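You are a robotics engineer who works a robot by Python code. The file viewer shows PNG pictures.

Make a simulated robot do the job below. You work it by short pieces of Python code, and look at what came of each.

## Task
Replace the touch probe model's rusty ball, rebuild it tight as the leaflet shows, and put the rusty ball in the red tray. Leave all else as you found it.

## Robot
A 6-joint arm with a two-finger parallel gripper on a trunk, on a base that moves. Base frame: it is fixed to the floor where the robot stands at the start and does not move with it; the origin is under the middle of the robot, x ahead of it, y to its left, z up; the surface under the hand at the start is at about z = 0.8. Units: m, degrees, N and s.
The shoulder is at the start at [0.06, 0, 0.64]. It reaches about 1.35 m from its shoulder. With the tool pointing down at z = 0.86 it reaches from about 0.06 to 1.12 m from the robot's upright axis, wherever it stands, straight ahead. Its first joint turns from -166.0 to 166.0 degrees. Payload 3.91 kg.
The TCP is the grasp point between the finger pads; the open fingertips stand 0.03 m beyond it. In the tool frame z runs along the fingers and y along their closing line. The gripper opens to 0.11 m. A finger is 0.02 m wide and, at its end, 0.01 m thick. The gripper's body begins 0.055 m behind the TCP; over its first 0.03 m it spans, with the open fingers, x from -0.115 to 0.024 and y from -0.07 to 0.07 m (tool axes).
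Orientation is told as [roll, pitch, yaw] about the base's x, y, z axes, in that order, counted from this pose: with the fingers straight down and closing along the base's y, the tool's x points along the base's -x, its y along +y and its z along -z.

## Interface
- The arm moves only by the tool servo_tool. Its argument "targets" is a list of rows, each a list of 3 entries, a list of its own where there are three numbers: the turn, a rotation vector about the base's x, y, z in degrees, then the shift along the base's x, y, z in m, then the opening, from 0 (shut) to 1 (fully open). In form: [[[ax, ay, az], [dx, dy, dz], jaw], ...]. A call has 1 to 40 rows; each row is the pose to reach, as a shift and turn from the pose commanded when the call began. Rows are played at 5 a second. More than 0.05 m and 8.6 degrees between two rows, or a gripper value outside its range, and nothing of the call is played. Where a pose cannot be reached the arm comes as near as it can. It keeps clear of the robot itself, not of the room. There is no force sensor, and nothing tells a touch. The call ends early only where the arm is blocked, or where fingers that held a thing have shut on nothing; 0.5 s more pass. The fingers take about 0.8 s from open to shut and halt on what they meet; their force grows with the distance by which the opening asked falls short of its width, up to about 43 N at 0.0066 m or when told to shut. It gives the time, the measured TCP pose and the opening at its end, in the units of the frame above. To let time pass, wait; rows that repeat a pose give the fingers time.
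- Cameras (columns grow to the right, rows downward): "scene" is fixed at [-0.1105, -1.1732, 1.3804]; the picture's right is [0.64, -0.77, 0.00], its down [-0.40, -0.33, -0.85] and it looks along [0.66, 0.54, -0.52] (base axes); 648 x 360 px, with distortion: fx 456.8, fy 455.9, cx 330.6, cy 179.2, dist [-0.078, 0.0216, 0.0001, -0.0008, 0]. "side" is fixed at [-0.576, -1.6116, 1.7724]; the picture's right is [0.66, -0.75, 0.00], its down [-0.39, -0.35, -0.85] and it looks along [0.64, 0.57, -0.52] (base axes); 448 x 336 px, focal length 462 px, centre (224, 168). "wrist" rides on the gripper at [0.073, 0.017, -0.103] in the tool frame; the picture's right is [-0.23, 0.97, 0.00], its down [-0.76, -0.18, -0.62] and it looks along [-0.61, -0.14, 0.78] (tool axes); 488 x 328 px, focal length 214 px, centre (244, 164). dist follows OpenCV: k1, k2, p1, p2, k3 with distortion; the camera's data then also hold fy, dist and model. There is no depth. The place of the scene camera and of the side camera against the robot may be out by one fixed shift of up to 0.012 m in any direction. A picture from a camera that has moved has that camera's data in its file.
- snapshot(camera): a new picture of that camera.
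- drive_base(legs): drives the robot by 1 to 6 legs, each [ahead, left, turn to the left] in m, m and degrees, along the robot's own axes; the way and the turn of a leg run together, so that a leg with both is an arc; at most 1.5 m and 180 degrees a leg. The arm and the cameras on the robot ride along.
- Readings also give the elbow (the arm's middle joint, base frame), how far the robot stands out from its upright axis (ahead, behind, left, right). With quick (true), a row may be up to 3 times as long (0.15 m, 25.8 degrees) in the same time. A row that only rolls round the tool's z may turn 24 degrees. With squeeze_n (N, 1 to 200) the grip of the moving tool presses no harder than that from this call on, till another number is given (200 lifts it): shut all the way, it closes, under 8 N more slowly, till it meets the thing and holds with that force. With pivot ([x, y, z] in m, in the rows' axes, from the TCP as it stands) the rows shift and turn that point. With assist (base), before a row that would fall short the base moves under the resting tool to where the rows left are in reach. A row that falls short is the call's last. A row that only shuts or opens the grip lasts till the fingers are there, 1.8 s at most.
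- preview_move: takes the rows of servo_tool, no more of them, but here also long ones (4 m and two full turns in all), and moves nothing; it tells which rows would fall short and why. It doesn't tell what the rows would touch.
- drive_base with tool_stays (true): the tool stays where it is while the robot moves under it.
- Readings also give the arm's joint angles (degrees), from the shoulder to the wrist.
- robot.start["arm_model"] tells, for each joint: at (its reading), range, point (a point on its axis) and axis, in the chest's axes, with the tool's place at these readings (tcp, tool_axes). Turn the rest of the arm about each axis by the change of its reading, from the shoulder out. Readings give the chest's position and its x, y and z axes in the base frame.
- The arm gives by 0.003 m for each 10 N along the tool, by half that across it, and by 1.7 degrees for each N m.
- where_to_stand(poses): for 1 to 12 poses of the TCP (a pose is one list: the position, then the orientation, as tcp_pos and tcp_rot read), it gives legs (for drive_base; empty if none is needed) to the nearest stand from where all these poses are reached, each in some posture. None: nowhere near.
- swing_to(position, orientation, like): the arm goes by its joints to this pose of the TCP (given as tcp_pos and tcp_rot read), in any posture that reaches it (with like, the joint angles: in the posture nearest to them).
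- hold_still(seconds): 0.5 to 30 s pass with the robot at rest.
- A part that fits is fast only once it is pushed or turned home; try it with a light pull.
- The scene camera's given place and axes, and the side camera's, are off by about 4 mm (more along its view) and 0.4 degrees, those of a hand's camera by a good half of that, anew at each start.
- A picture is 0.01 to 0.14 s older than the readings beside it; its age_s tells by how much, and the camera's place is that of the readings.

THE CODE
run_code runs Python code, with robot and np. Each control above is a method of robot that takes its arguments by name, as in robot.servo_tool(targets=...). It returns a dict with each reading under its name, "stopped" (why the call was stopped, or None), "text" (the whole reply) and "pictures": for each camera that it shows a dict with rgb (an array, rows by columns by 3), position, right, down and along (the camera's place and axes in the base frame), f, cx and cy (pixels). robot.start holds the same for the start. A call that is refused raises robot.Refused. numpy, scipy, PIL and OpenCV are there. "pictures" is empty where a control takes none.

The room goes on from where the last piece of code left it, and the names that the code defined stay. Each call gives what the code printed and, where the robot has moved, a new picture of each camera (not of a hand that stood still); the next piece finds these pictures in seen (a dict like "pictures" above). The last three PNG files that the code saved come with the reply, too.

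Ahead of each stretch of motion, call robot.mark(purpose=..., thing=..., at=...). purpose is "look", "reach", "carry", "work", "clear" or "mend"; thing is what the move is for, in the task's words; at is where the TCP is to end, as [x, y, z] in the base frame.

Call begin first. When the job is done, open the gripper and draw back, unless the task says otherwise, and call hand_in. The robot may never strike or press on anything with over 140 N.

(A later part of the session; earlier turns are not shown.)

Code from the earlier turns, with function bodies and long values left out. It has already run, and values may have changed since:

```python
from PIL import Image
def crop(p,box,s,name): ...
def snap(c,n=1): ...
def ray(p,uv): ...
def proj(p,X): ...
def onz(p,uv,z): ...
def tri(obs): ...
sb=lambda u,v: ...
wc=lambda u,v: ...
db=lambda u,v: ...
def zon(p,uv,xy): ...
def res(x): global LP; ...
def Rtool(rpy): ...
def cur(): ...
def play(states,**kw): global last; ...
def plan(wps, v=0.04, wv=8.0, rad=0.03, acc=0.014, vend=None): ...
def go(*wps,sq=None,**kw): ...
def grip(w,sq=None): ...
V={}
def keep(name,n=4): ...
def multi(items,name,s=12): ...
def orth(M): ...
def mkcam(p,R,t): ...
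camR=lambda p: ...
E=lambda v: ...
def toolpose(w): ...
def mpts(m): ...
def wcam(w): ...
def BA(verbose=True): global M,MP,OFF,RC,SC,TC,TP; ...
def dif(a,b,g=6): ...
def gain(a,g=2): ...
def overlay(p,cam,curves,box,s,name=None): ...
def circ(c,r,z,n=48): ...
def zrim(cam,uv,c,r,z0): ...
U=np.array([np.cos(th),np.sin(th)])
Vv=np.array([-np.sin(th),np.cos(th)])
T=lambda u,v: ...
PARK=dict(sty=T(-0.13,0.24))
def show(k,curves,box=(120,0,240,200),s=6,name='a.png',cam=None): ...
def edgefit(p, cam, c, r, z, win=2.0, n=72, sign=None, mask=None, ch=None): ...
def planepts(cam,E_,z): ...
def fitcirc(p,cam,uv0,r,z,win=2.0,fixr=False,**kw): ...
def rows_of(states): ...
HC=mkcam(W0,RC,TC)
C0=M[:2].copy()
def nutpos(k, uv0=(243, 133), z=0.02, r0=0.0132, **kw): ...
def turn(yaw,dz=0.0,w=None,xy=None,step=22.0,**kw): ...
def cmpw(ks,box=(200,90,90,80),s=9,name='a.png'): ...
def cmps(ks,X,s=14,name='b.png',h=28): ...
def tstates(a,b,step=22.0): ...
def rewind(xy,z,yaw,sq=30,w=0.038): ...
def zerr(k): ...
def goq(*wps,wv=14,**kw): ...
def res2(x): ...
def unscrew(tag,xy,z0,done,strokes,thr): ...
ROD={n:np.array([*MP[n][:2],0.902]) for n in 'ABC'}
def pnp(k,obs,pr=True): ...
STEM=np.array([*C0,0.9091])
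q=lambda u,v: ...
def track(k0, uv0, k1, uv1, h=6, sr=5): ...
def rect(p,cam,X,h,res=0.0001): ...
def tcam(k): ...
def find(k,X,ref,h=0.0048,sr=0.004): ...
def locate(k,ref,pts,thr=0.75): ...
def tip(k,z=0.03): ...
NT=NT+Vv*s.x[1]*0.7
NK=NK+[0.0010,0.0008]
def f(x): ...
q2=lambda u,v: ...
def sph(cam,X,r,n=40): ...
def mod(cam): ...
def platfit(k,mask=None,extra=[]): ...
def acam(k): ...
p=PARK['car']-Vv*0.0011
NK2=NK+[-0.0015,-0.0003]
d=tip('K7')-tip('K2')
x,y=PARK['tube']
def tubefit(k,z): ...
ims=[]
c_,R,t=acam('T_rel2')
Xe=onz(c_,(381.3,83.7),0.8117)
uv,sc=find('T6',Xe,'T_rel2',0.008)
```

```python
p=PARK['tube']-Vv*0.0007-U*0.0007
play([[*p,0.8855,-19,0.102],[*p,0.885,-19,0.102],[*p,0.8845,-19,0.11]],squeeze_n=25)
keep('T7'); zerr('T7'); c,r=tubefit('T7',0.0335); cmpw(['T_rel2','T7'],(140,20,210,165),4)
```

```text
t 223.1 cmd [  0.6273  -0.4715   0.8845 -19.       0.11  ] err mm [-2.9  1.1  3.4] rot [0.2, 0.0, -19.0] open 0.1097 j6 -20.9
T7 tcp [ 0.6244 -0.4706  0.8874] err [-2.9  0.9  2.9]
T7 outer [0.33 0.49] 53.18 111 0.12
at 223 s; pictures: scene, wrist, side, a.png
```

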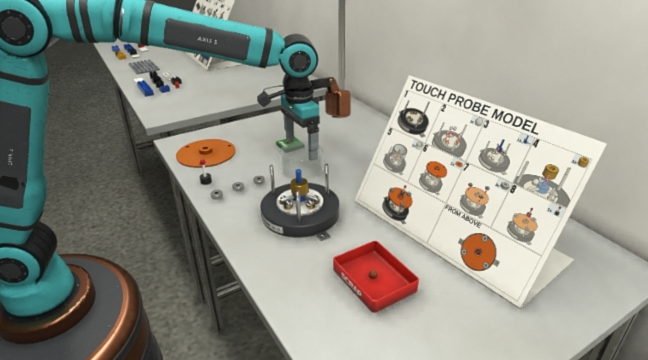

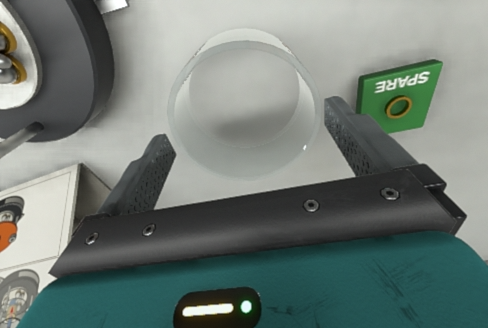

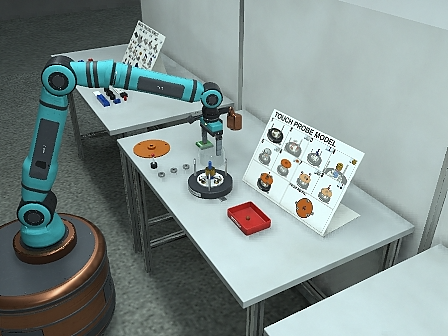

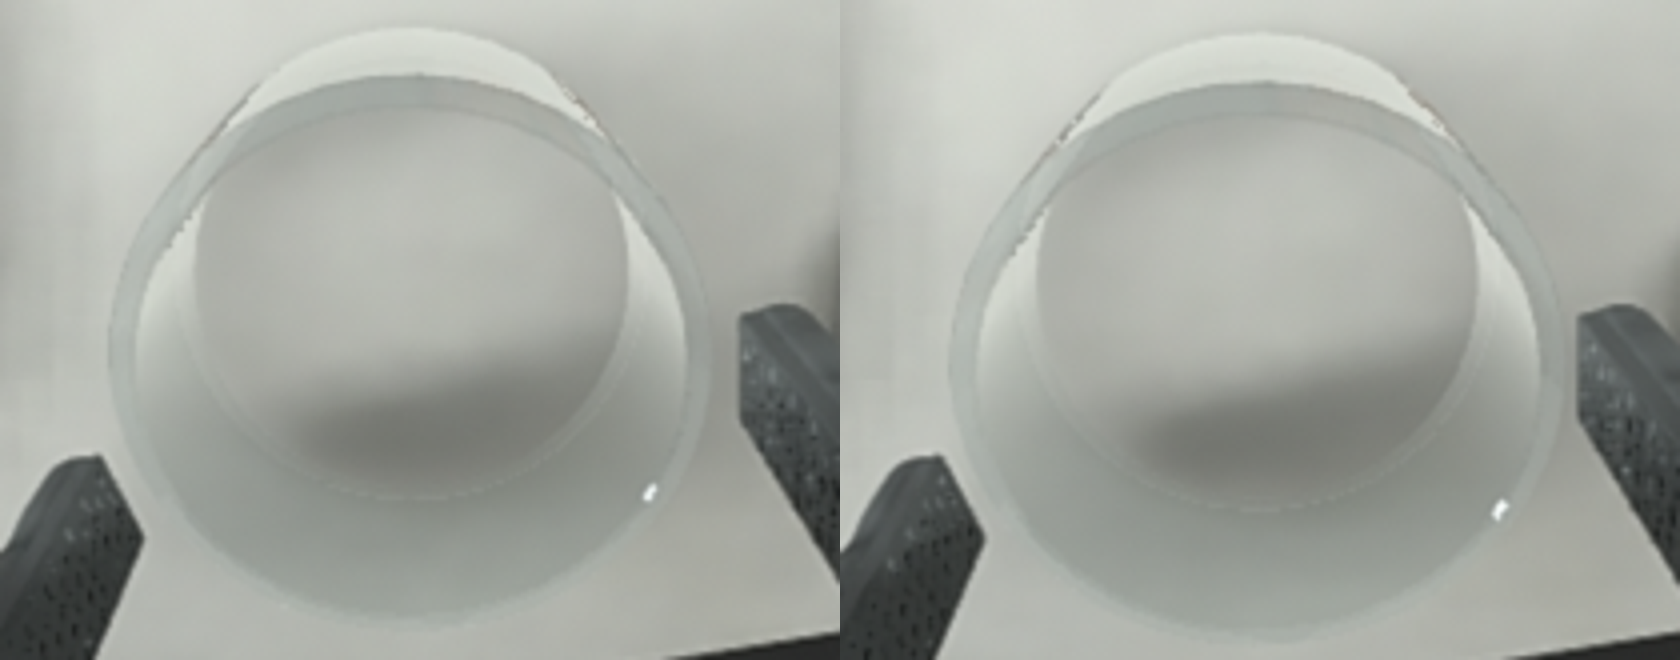

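```python
p=p+Vv*0.0004+U*0.0002
go([*p,0.8755,-19,0.11],v=0.004,acc=0.003)
keep('T8'); z=zerr('T8'); c,r=tubefit('T8',0.0245); ks=['T7','T8']
if z[2]<0.8795:
    go([*p,0.8612,-19,0.11],v=0.006,acc=0.004); keep('T9'); z=zerr('T9'); ks=['T_rel','T9']
cmpw(ks,(140,20,210,165),4)
```

```text
t 224.3 cmd [  0.6276  -0.4712   0.8755 -19.       0.11  ] err mm [-2.2  0.8  1.8] rot [0.2, 0.0, -19.0] open 0.1097 j6 -20.9
T8 tcp [ 0.6257 -0.4702  0.8769] err [-1.9  1.   1.4]
T8 outer [-0.69 -0.19] 53.64 71 0.08
t 225.5 cmd [  0.6276  -0.4712   0.8612 -19.       0.11  ] err mm [-1.7 -0.1  1.3] rot [0.1, 0.0, -19.0] open 0.1097 j6 -20.9
T9 tcp [ 0.6262 -0.4709  0.8629] err [-1.4  0.3  1.7]
at 225 s; pictures: scene, wrist, side, a.png
```

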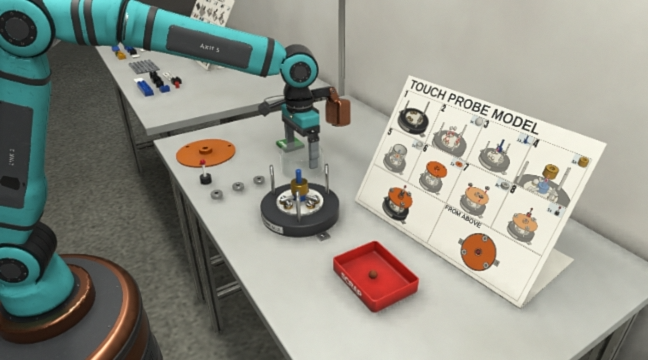

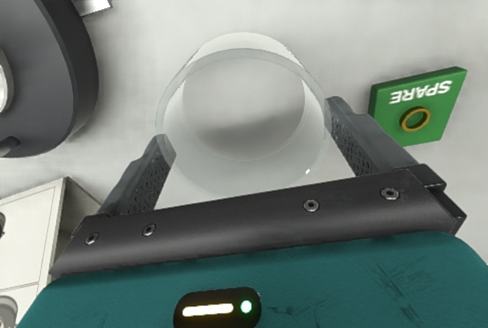

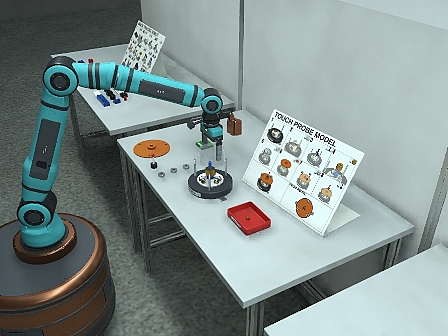

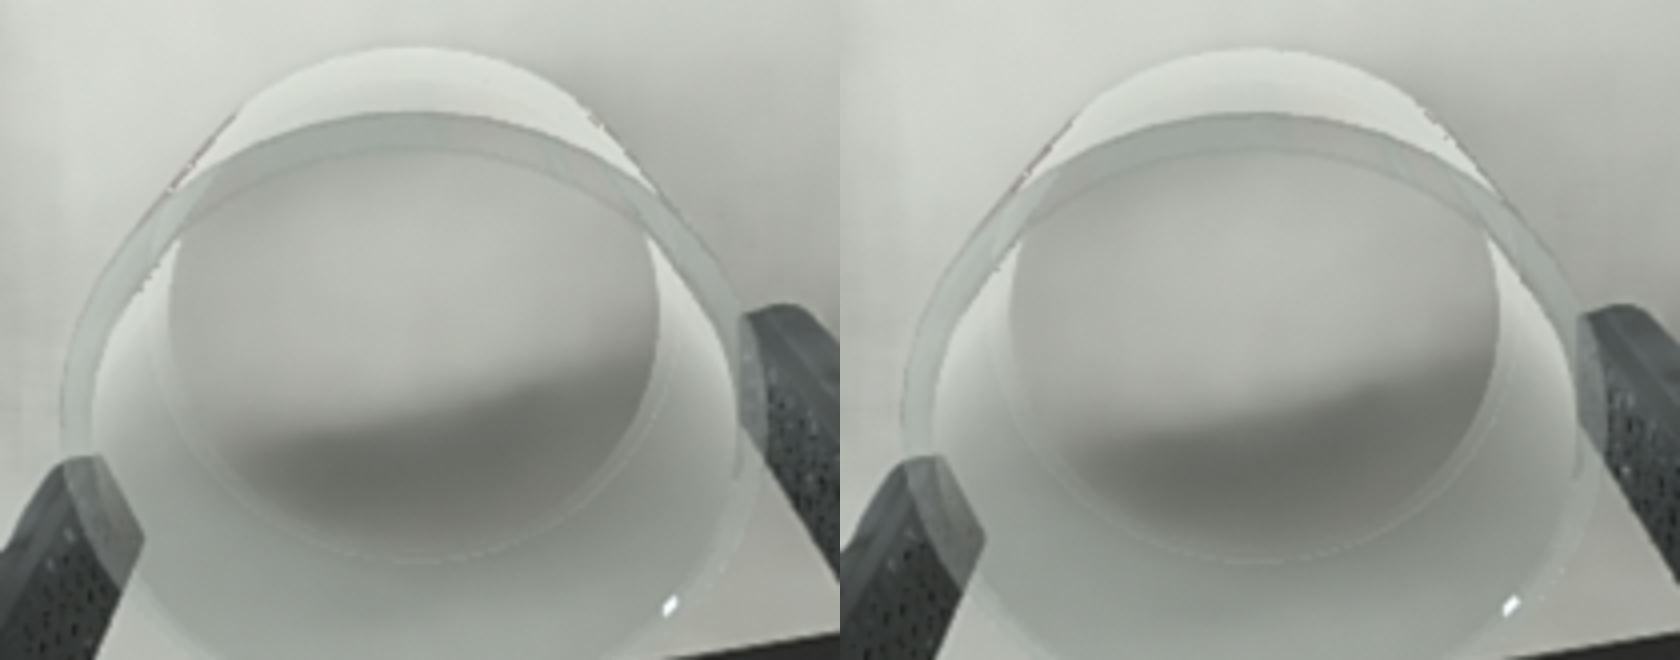

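```python
grip(0,sq=15); keep('T10'); assert last['opening']>0.104
robot.mark(purpose='carry',thing='clear tube',at=[*C0,0.893])
go([*p,1.005,-19,0],[*NT,1.012,-19,0],[*NT,0.924,-19,0],rad=[0.035,0.022],acc=0.008,v=0.035,vend=0.004)
keep('T11'); zerr('T11'); cmpw(['T5','T11'],(130,20,230,180),4)
RP=[(ROD['A'],0.0045),(ROD['C'],0.0045),(STEM,0.007)]
for k,ref in (('T4','T2'),('T5','T2'),('T11','T1')): locate(k,ref,RP,0.6)
tubefit('T10',0.0098);
```

```text
t 226.3 cmd [  0.6276  -0.4712   0.8612 -19.       0.    ] err mm [-1.8  0.3  1.2] rot [0.0, -0.2, -19.0] open 0.1086 j6 -20.9
t 230.4 cmd [  0.4807  -0.6018   0.924  -19.       0.    ] err mm [-1.5  0.7  1.9] rot [0.1, -0.1, -19.0] open 0.1086 j6 -36.3
T11 tcp [ 0.479  -0.6012  0.926 ] err [-1.6  0.6  2. ]
[362.2  76.1] 0.63 | [115.4 132.9] 0.96 | [244.8 170.4] 0.79 | 
T4 tcp [ 0.4788 -0.6007  0.8937] tip [ 0.4789 -0.6007  0.8637] tip-cmd [-1.8  1.1  1.7] rpy [  0.1  -0.2 -18.9] res [-0.18 -0.12  0.   -0.35  0.21  0.55]
[349.1  67.8] 0.82 | [128.7 119.9] 0.98 | [245.3 155.2] 0.74 | 
T5 tcp [ 0.4782 -0.6007  0.9082] tip [ 0.4782 -0.6007  0.8782] tip-cmd [-2.4  1.1  1.2] rpy [  0.06  -0.15 -18.9 ] res [-0.06 -0.06 -0.04 -0.06  0.12  0.12]
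[334.8  59.3] 0.77 | [140.2 106.5] 0.98 | [244.2 136.8] 0.84 | 
T11 tcp [ 0.4783 -0.6     0.9272] tip [ 0.4784 -0.6     0.8972] tip-cmd [-2.2  1.7  3.2] rpy [  0.03  -0.19 -18.88] res [-0.35 -0.76  0.34 -0.65  0.1   1.58]
T10 outer [1.54 0.01] 52.63 69 0.13
at 230 s; pictures: scene, wrist, side, a.png
```

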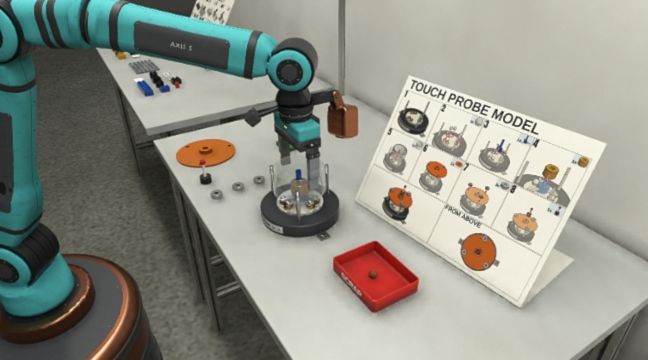

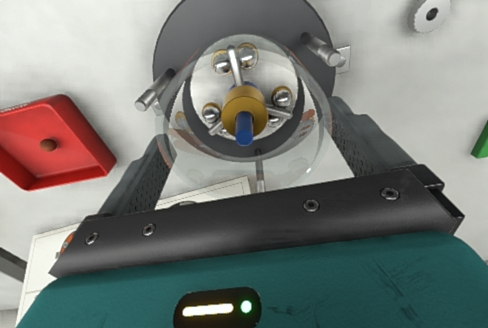

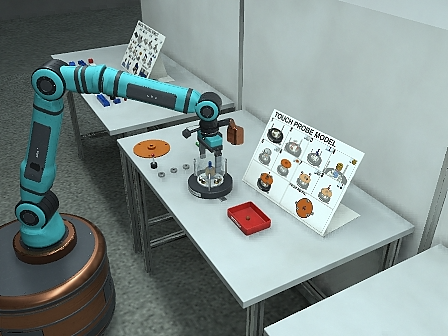

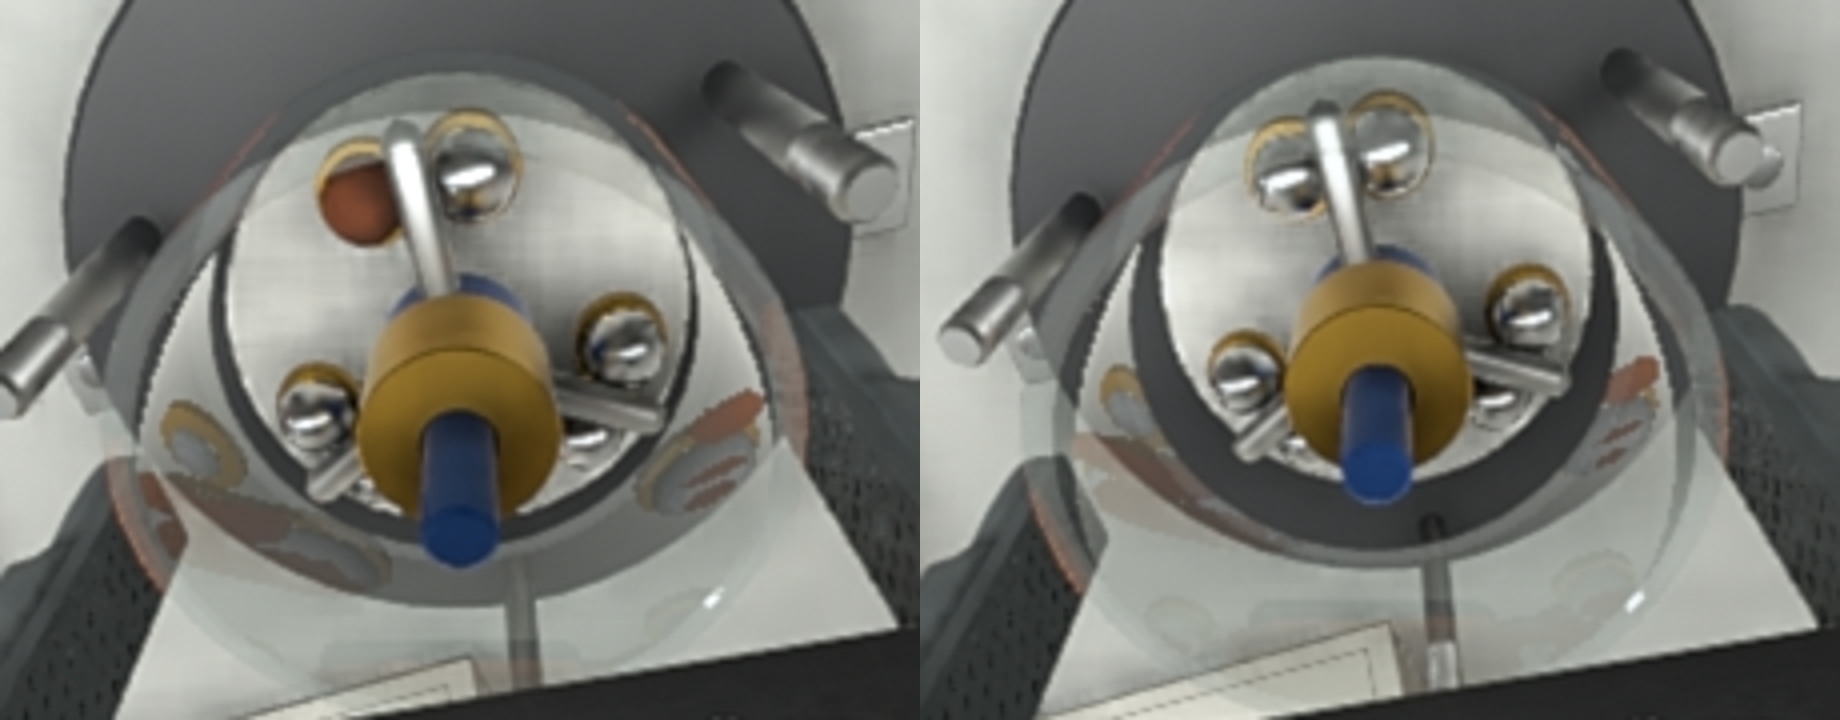

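```python
go([*NT,0.899,-19,0],v=0.008,acc=0.004)
keep('T12'); zerr('T12'); locate('T12','T4',RP,0.6); d=tip('T4')-tip('T12'); print(d*1000)
cmpw(['T4','T12'],(130,20,230,180),4)
```

```text
t 232.1 cmd [  0.4807  -0.6018   0.899  -19.       0.    ] err mm [-2.   0.5  2. ] rot [0.1, -0.1, -19.0] open 0.1086 j6 -36.2
T12 tcp [ 0.4796 -0.6004  0.9007] err [-1.   1.3  1.7]
[353.5  72.1] 0.91 | [121.1 126.2] 0.99 | [243.9 162.8] 0.88 | 
T12 tcp [ 0.4787 -0.6     0.9009] tip [ 0.4788 -0.6     0.8709] tip-cmd [-1.9  1.8  1.9] rpy [  0.07  -0.12 -18.9 ] res [-0.05 -0.11  0.01 -0.1   0.05  0.21]
[ 0.126  -0.6918 -7.2387]
at 232 s; pictures: scene, wrist, side, a.png
```

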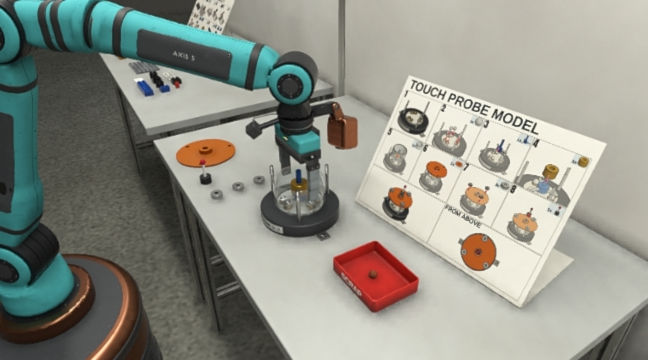

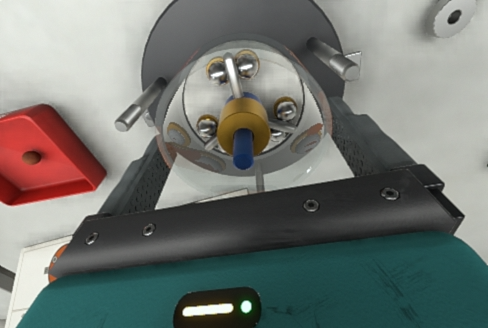

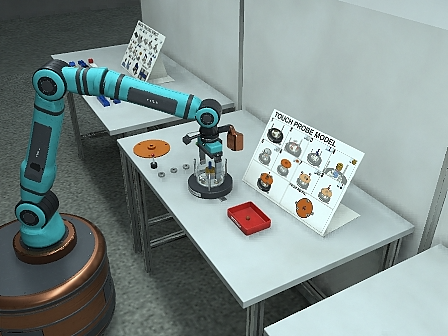

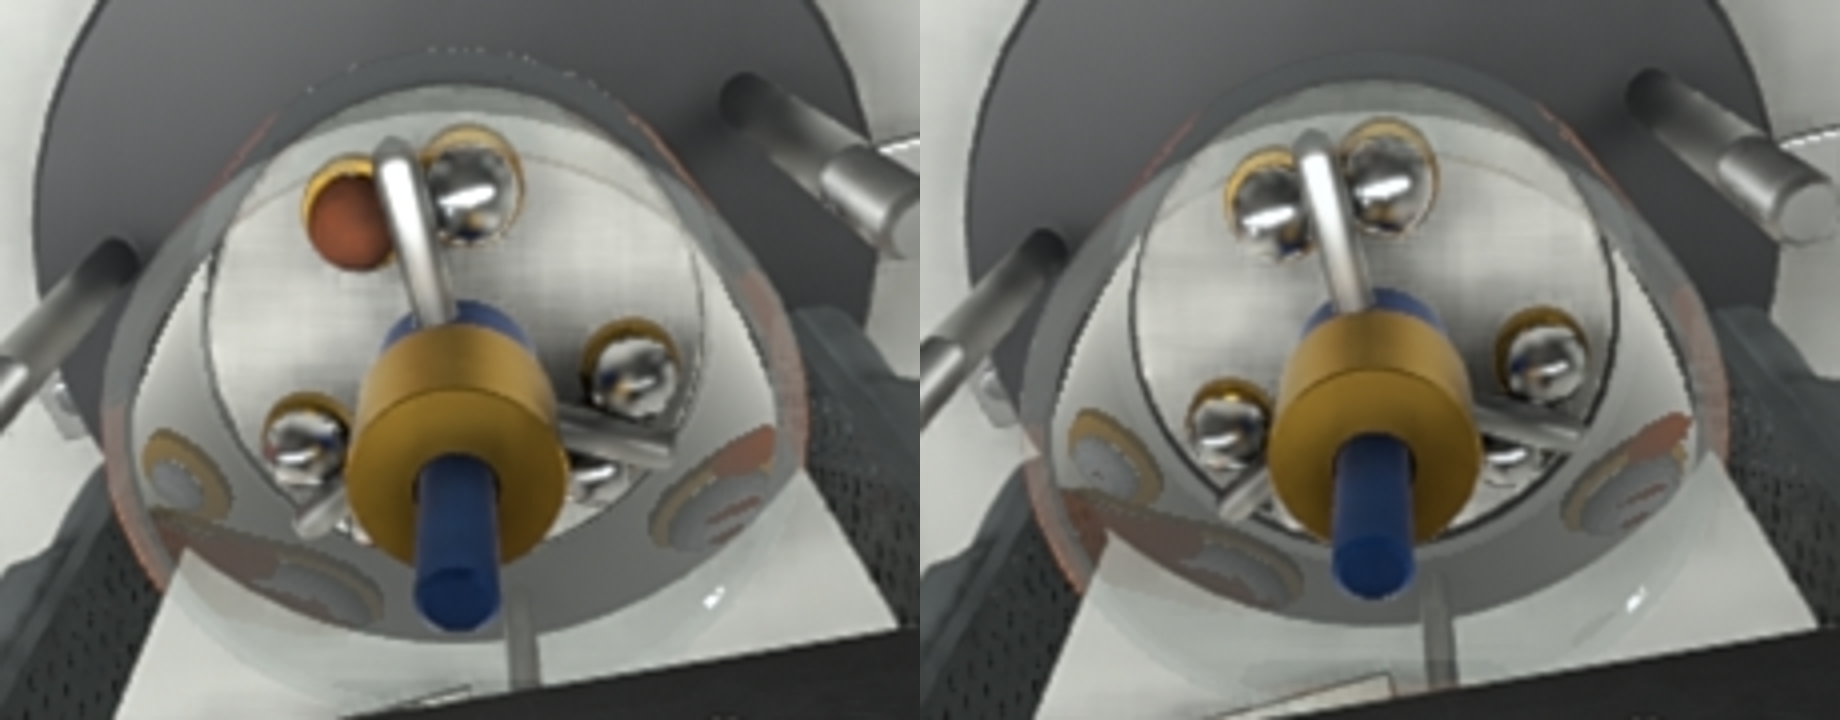

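```python
NT2=NT+[0,-0.0002]
go([*NT2,0.8908,-19,0],v=0.003,acc=0.002)
keep('T13'); zerr('T13'); locate('T13','T4',RP,0.6); d=tip('T4')-tip('T13'); print(d*1000)
cmpw(['T4','T13'],(130,20,230,180),4); cmps(['T4','T13'],[*C0,0.86],9,h=45)
```

```text
t 233.4 cmd [  0.4807  -0.602    0.8908 -19.       0.    ] err mm [-1.5  1.7  2. ] rot [0.1, -0.1, -19.0] open 0.1086 j6 -36.3
T13 tcp [ 0.479  -0.6003  0.893 ] err [-1.6  1.7  2.2]
[362.6  77.7] 0.96 | [115.5 134. ] 0.99 | [245.2 172.1] 0.99 | 
T13 tcp [ 0.4783 -0.6006  0.8931] tip [ 0.4783 -0.6005  0.8631] tip-cmd [-2.3  1.4  2.3] rpy [  0.07  -0.09 -18.9 ] res [-0.09 -0.13  0.01 -0.08  0.08  0.23]
[ 0.5578 -0.1269  0.6013]
at 233 s; pictures: scene, wrist, side, a.png, b.png
```

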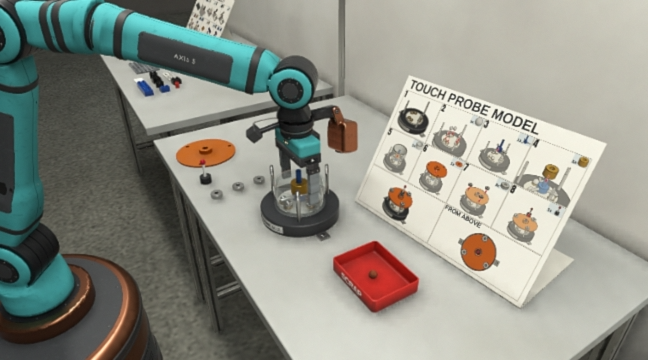

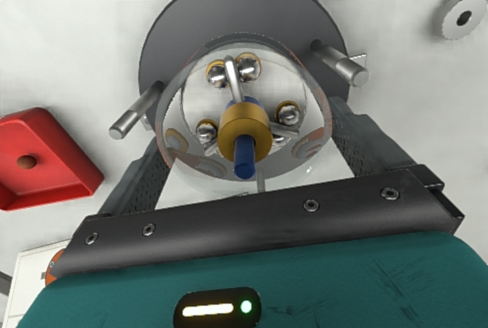

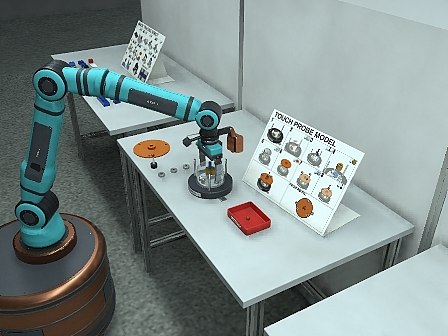

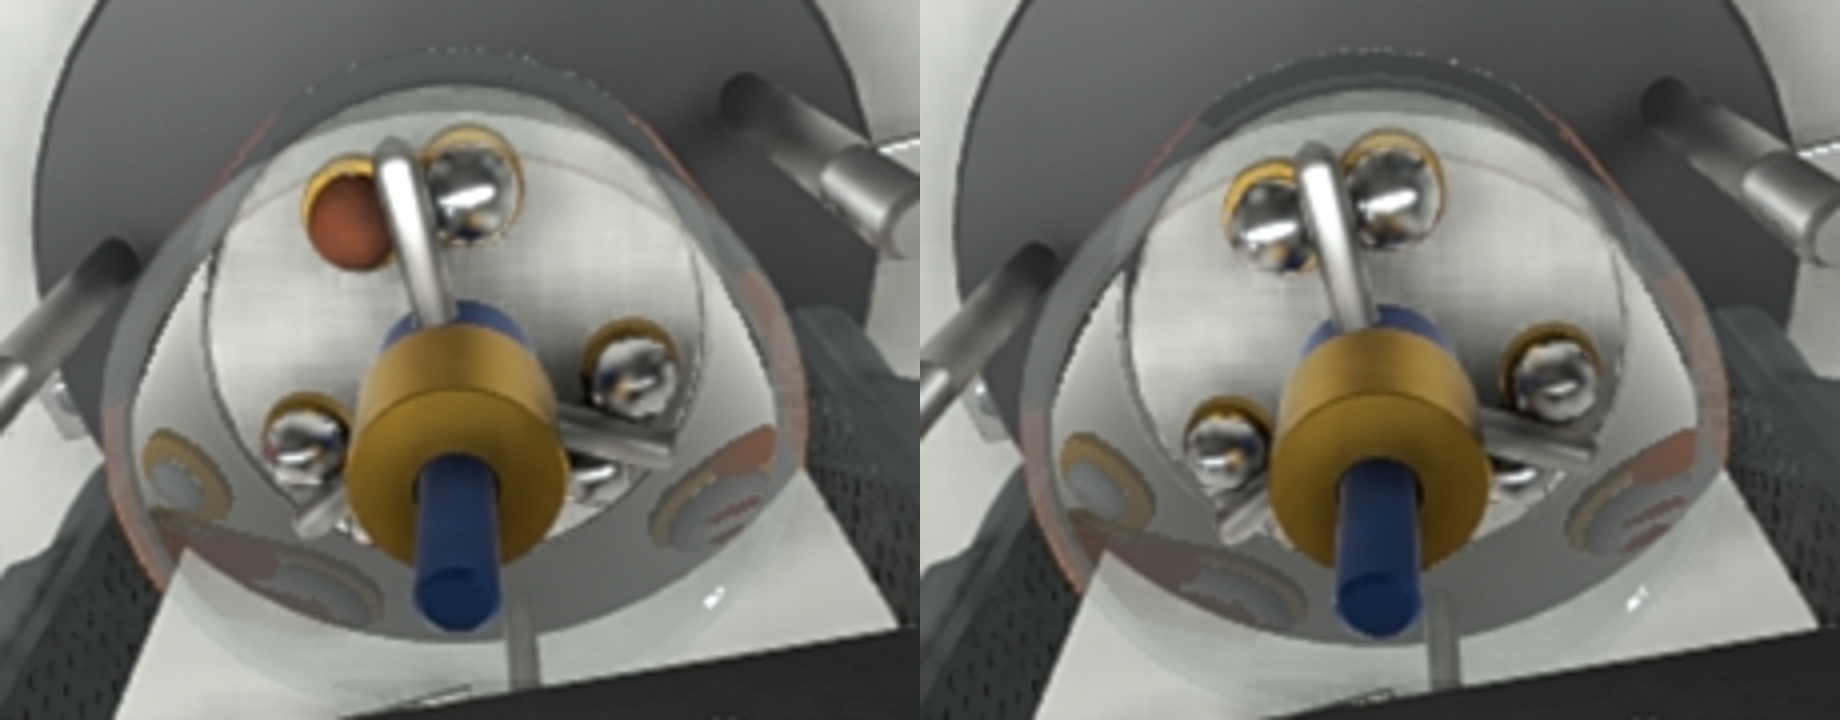

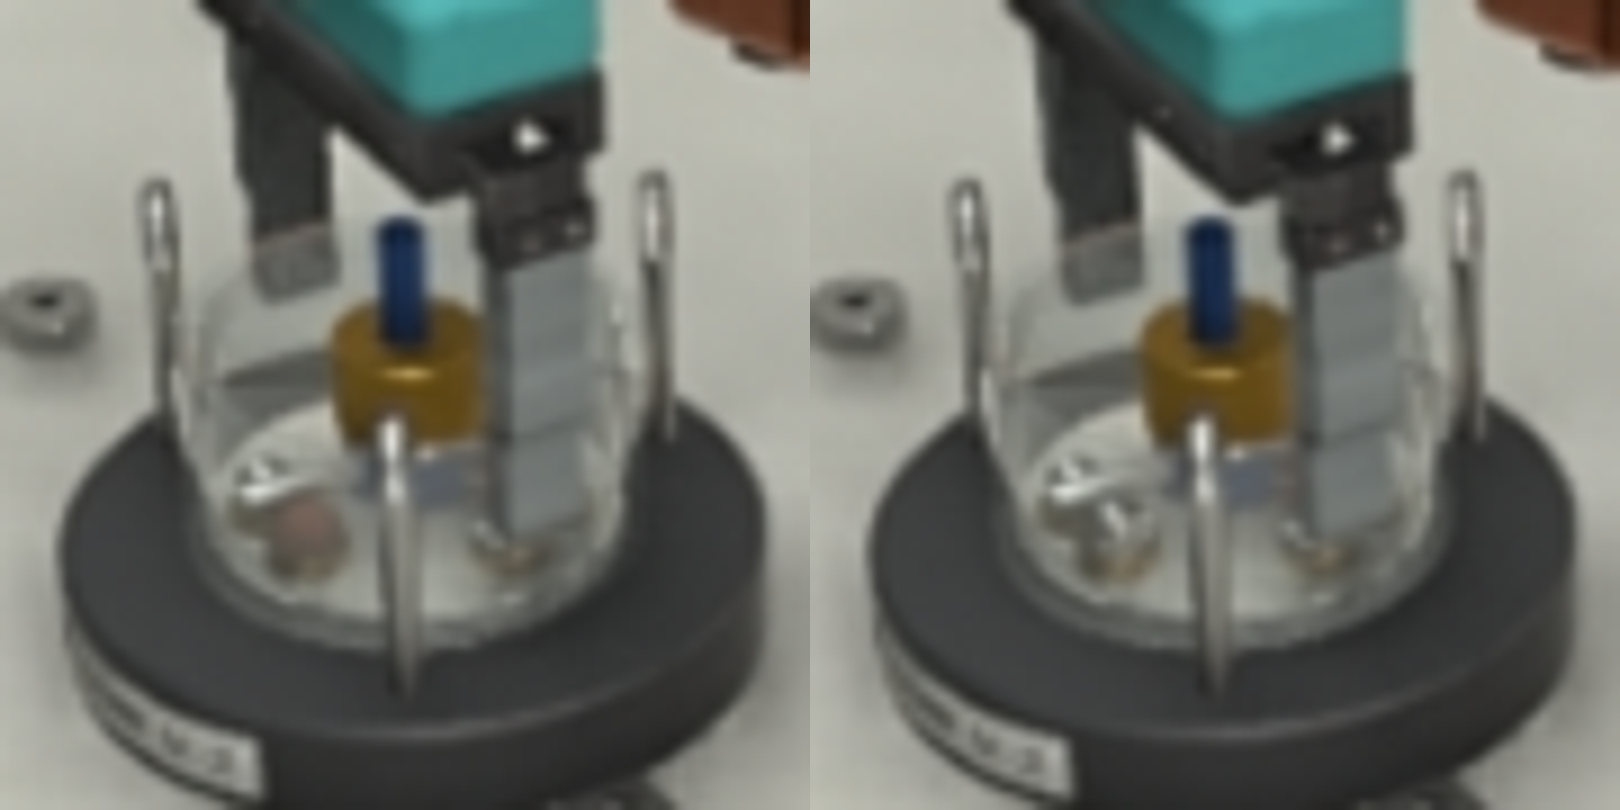

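```python
robot.mark(purpose='clear',thing='clear tube',at=[*C0,0.97])
grip(0.11,sq=30)
assert last['opening']>0.1092
go([*NT2,0.918,-19,0.11],v=0.007,acc=0.004); keep('T14'); zerr('T14'); cmpw(['T2','T14'],(130,20,230,180),4,'b.png')
x,y=PARK['lid']
robot.mark(purpose='reach',thing='orange lid',at=[x,y,0.836])
go([*NT2,0.978,-19,0.11],[x,y,0.95,-19,0.054],[x,y,0.834,-19,0.052],rad=[0.025,0.05],vend=0.006)
keep('L6'); zerr('L6'); cmpw(['L_rel','L6'],(110,0,270,210),3)
multi([(V[k]['s'],(265,160,70,66)) for k in ('L5','L6')],'c.png',12)
HOLES=[(329.7,55.3),(144.2,100.2),(243.5,135.8)]
for uv in HOLES: print([np.round(track('L_down',uv,k,uv,10,5)[0]-uv,2) for k in ('L_rel','L6')])
```

```text
t 234.0 cmd [  0.4807  -0.602    0.8908 -19.       0.11  ] err mm [-2.   2.6  1.1] rot [0.1, 0.0, -19.0] open 0.11 j6 -36.3
t 235.6 cmd [  0.4807  -0.602    0.918  -19.       0.11  ] err mm [-1.9  1.6  1.1] rot [0.1, 0.0, -19.0] open 0.11 j6 -36.3
T14 tcp [ 0.4788 -0.6001  0.919 ] err [-1.8  1.9  1. ]
t 239.9 cmd [  0.5272  -0.2095   0.834  -19.       0.052 ] err mm [-2.3  2.1  1.7] rot [-0.2, -0.2, -19.0] open 0.053 j6 -5.0
L6 tcp [ 0.5256 -0.2081  0.8357] err [-1.6  1.4  1.7]
[array([-0.25, -0.25]), array([ 0.5 , -1.62])]
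[array([ 0.  , -0.25]), array([ 0.62, -0.75])]
[array([-0.12, -0.25]), array([ 0.5 , -1.12])]
at 240 s; pictures: scene, wrist, side, b.png, a.png, c.png
```

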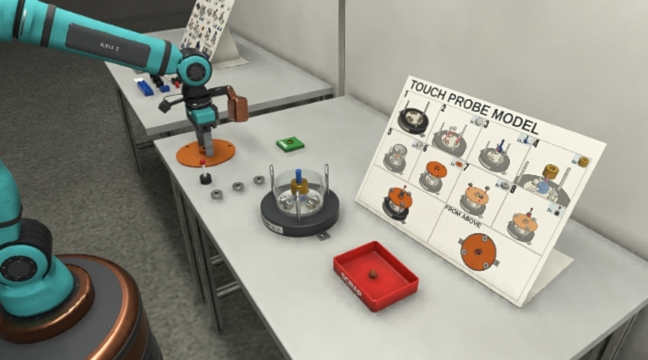

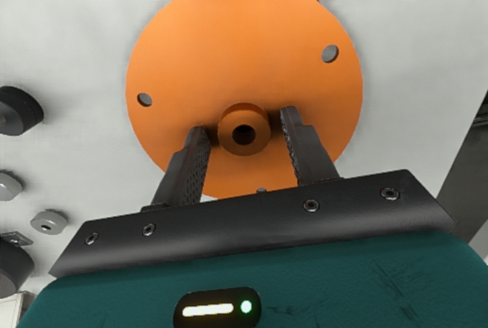

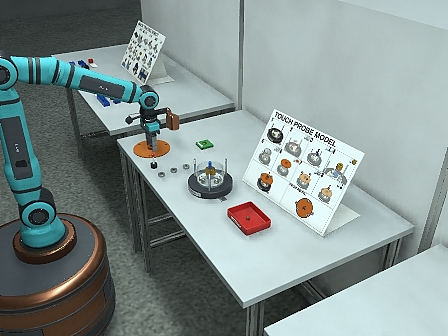

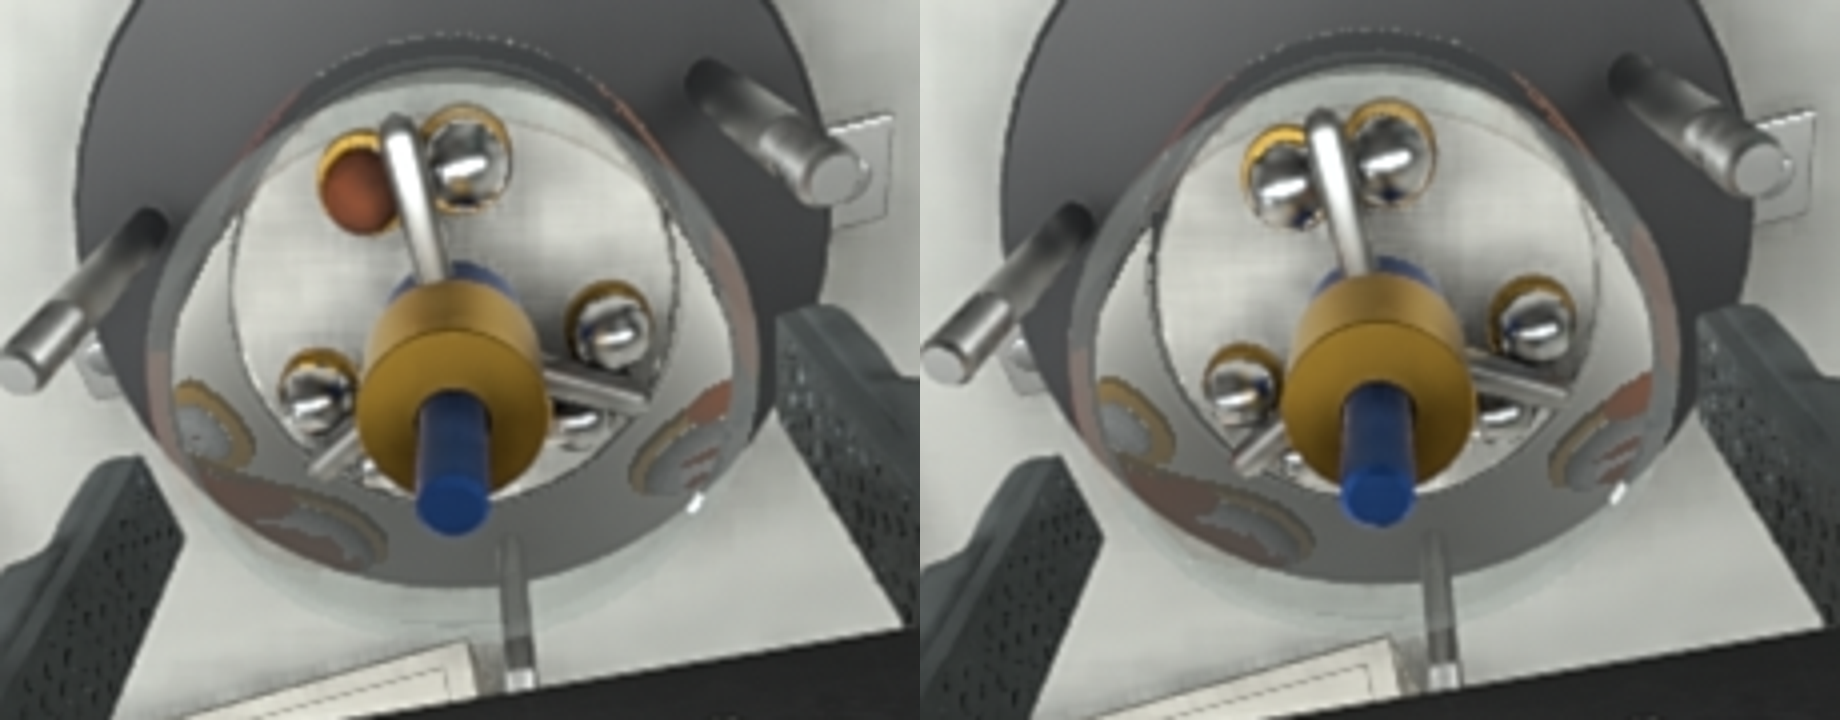

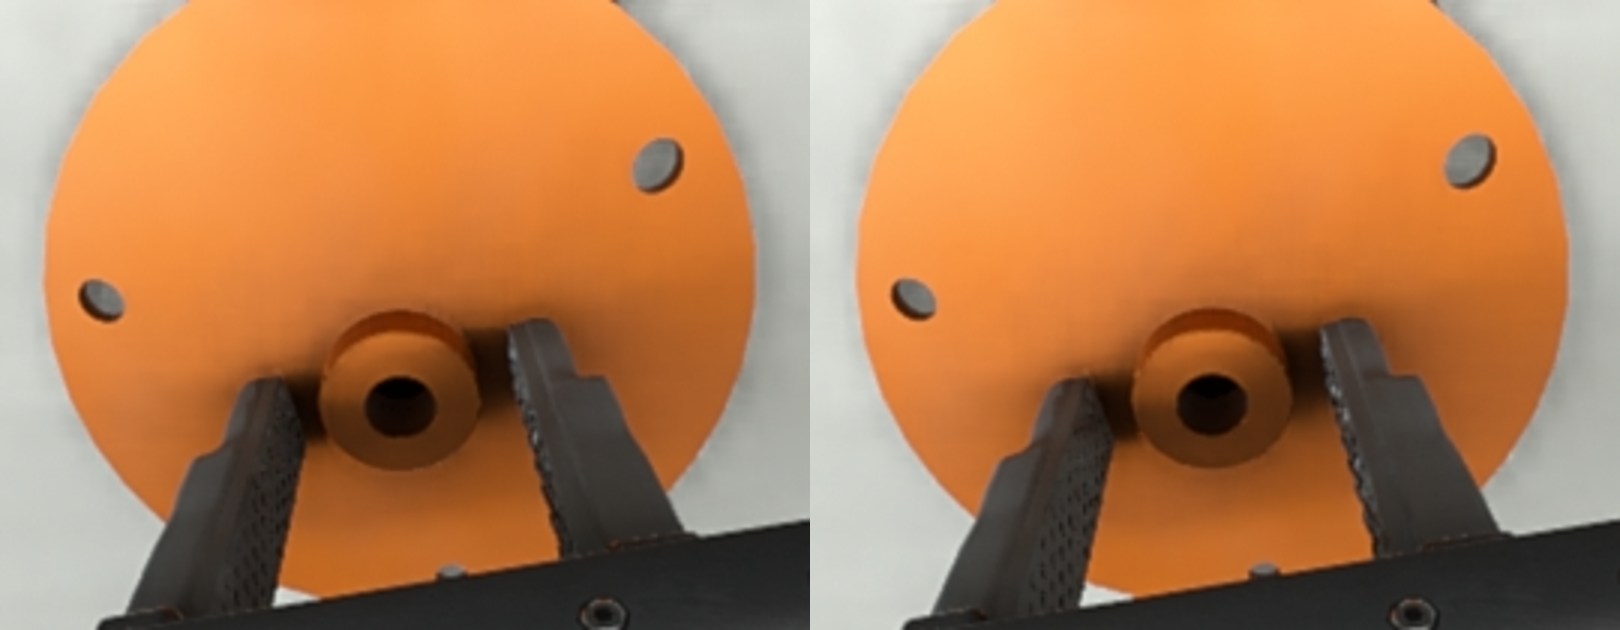

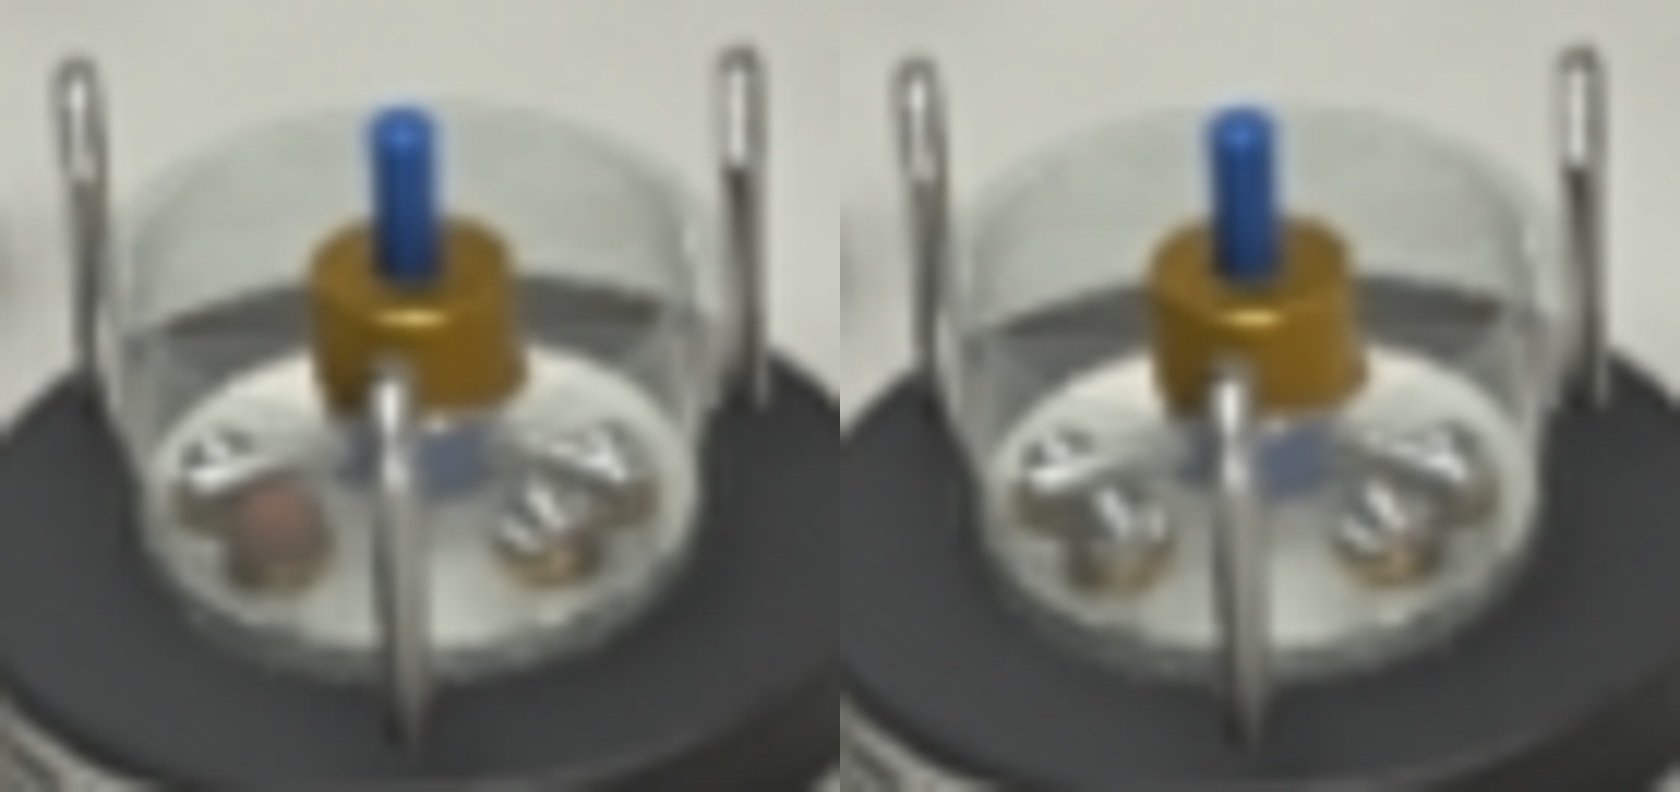

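```python
p=PARK['lid']-U*0.0007+Vv*0.0004
play([[*p,0.834,-19,0.044],[*p,0.834,-19,0]],squeeze_n=30)
keep('L7'); assert 0.033<last['opening']<0.038
robot.mark(purpose='carry',thing='orange lid',at=[*C0,0.9195])
NL2=np.array([0.4807,-0.6015])
go([*p,0.96,-19,0],[*NL2,0.98,-19,0],[*NL2,0.947,-19,0],rad=[0.05,0.022],acc=0.009,v=0.04,vend=0.005)
keep('L8'); zerr('L8'); cmpw(['L4','L8'],(0,0,488,260),2)
for uv in HOLES: print([np.round(track('L_down',uv,k,uv,10,5)[0]-uv,2) for k in ('L7',)])
c_=tcam('L1')
LF=[(onz(c_,(419,14),0.8115),0.016),(onz(c_,(117,152),0.8265),0.015),(onz(c_,(31,178),0.8265),0.015),(onz(c_,(62,96),0.8265),0.015),(onz(c_,(467,146),0.8115),0.012)]
for k in ('L2','L3','L4','L8'): locate(k,'L1',LF,0.8)
def lidfit(k):
    w=V[k]['w']; H_=[fitcirc(w,HC,uv,0.0045,0.032,win=1.5,ch=(1,0,0))[:2] for uv in HOLES[:2]]
    c,r,*_=fitcirc(w,HC,(243.7,127),0.079,0.032,win=2,n=240,ch=(1,0,-1),sign=-1,mask=lambda q:q[1]<165)
    print(k,'rim',np.round(c*1000,2),round(r*1000,2),[(np.round(h*1000,2),round(r*1000,2)) for h,r in H_])
for k in ('L3','L4','L_down','L7','L8'): lidfit(k)
multi([(V[k]['w'],b) for b in ((315,40,30,30),(130,85,30,30)) for k in ('L4','L8')],'b.png',14)
```

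```text
t 240.8 cmd [  0.5266  -0.2089   0.834  -19.       0.    ] err mm [-2.   0.8  1.8] rot [-0.2, -0.1, -19.0] open 0.0357 j6 -5.0
t 245.3 cmd [  0.4807  -0.6015   0.947  -19.       0.    ] err mm [-1.8  0.6  2. ] rot [0.0, -0.1, -19.0] open 0.0357 j6 -36.1
L8 tcp [ 0.4786 -0.6007  0.9488] err [-2.1  0.8  1.8]
[array([-0.25,  1.  ])]
[array([0.75, 1.38])]
[array([0.38, 0.88])]
[434.8  15.6] 0.98 | [108.3 161.7] 0.99 | [ 17.6 189.8] 0.99 | [ 45.3 104.6] 1.0 | [478.8 155.8] 0.8 | 
L2 tcp [ 0.4791 -0.5992  0.921 ] tip [ 0.4794 -0.5993  0.891 ] tip-cmd [-1.7  1.9  3. ] rpy [  0.09  -0.54 -18.8 ] res [ 0.01 -0.17 -0.69  0.95 -0.13 -0.51  0.61 -0.18]
[436.5  15.5] 0.99 | [108.3 161.8] 0.99 | [ 17.3 189.9] 0.98 | [ 45.2 104.3] 1.0 | [480.7 155.8] 0.75 | 
L3 tcp [ 0.4792 -0.6002  0.9203] tip [ 0.4794 -0.6002  0.8903] tip-cmd [-1.4  2.   3.3] rpy [  0.11  -0.38 -18.74] res [-0.02 -0.21 -0.64  0.96 -0.28 -0.5   0.7  -0.1 ]
[412.7  13.3] 0.99 | [120.3 147.8] 1.0 | [ 36.1 173. ] 1.0 | [68.1 92.1] 1.0 | [461.9 141.8] 1.0 | 
L4 tcp [ 0.4789 -0.6008  0.9522] tip [ 0.479  -0.6008  0.9222] tip-cmd [-1.9  1.5  2.2] rpy [  0.14  -0.16 -18.7 ] res [-0.05 -0.36  0.24 -0.31 -0.08  0.32  0.03  0.02 -0.09  0.41]
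[414.   13.6] 1.0 | [120. 150.] 1.0 | [ 36.1 175.4] 1.0 | [67.3 94.8] 1.0 | [464.1 143.1] 1.0 | 
L8 tcp [ 0.4784 -0.5998  0.9494] tip [ 0.4785 -0.5998  0.9194] tip-cmd [-2.2  1.7  2.4] rpy [  0.02  -0.13 -18.97] res [-0.05 -0.1   0.17 -0.29 -0.08  0.26 -0.01 -0.05  0.05  0.25]
L3 rim [ 0.66 -0.05] 78.7 [(array([33.89, 58.2 ]), np.float64(4.78)), (array([ 33.83, -58.54]), np.float64(4.9))]
L4 rim [ 0.6  -0.08] 78.72 [(array([33.81, 58.35]), np.float64(4.74)), (array([ 33.81, -58.73]), np.float64(4.43))]
L_down rim [ 0.57 -0.03] 78.76 [(array([33.77, 58.28]), np.float64(4.74)), (array([ 33.95, -58.29]), np.float64(4.69))]
L7 rim [-0.23  0.12] 78.68 [(array([33.26, 58.17]), np.float64(4.74)), (array([ 32.99, -58.19]), np.float64(4.68))]
L8 rim [-0.25  0.07] 78.63 [(array([33.19, 58.21]), np.float64(4.71)), (array([ 34.5 , -57.06]), np.float64(4.27))]
at 245 s; pictures: scene, wrist, side, a.png, b.png
```

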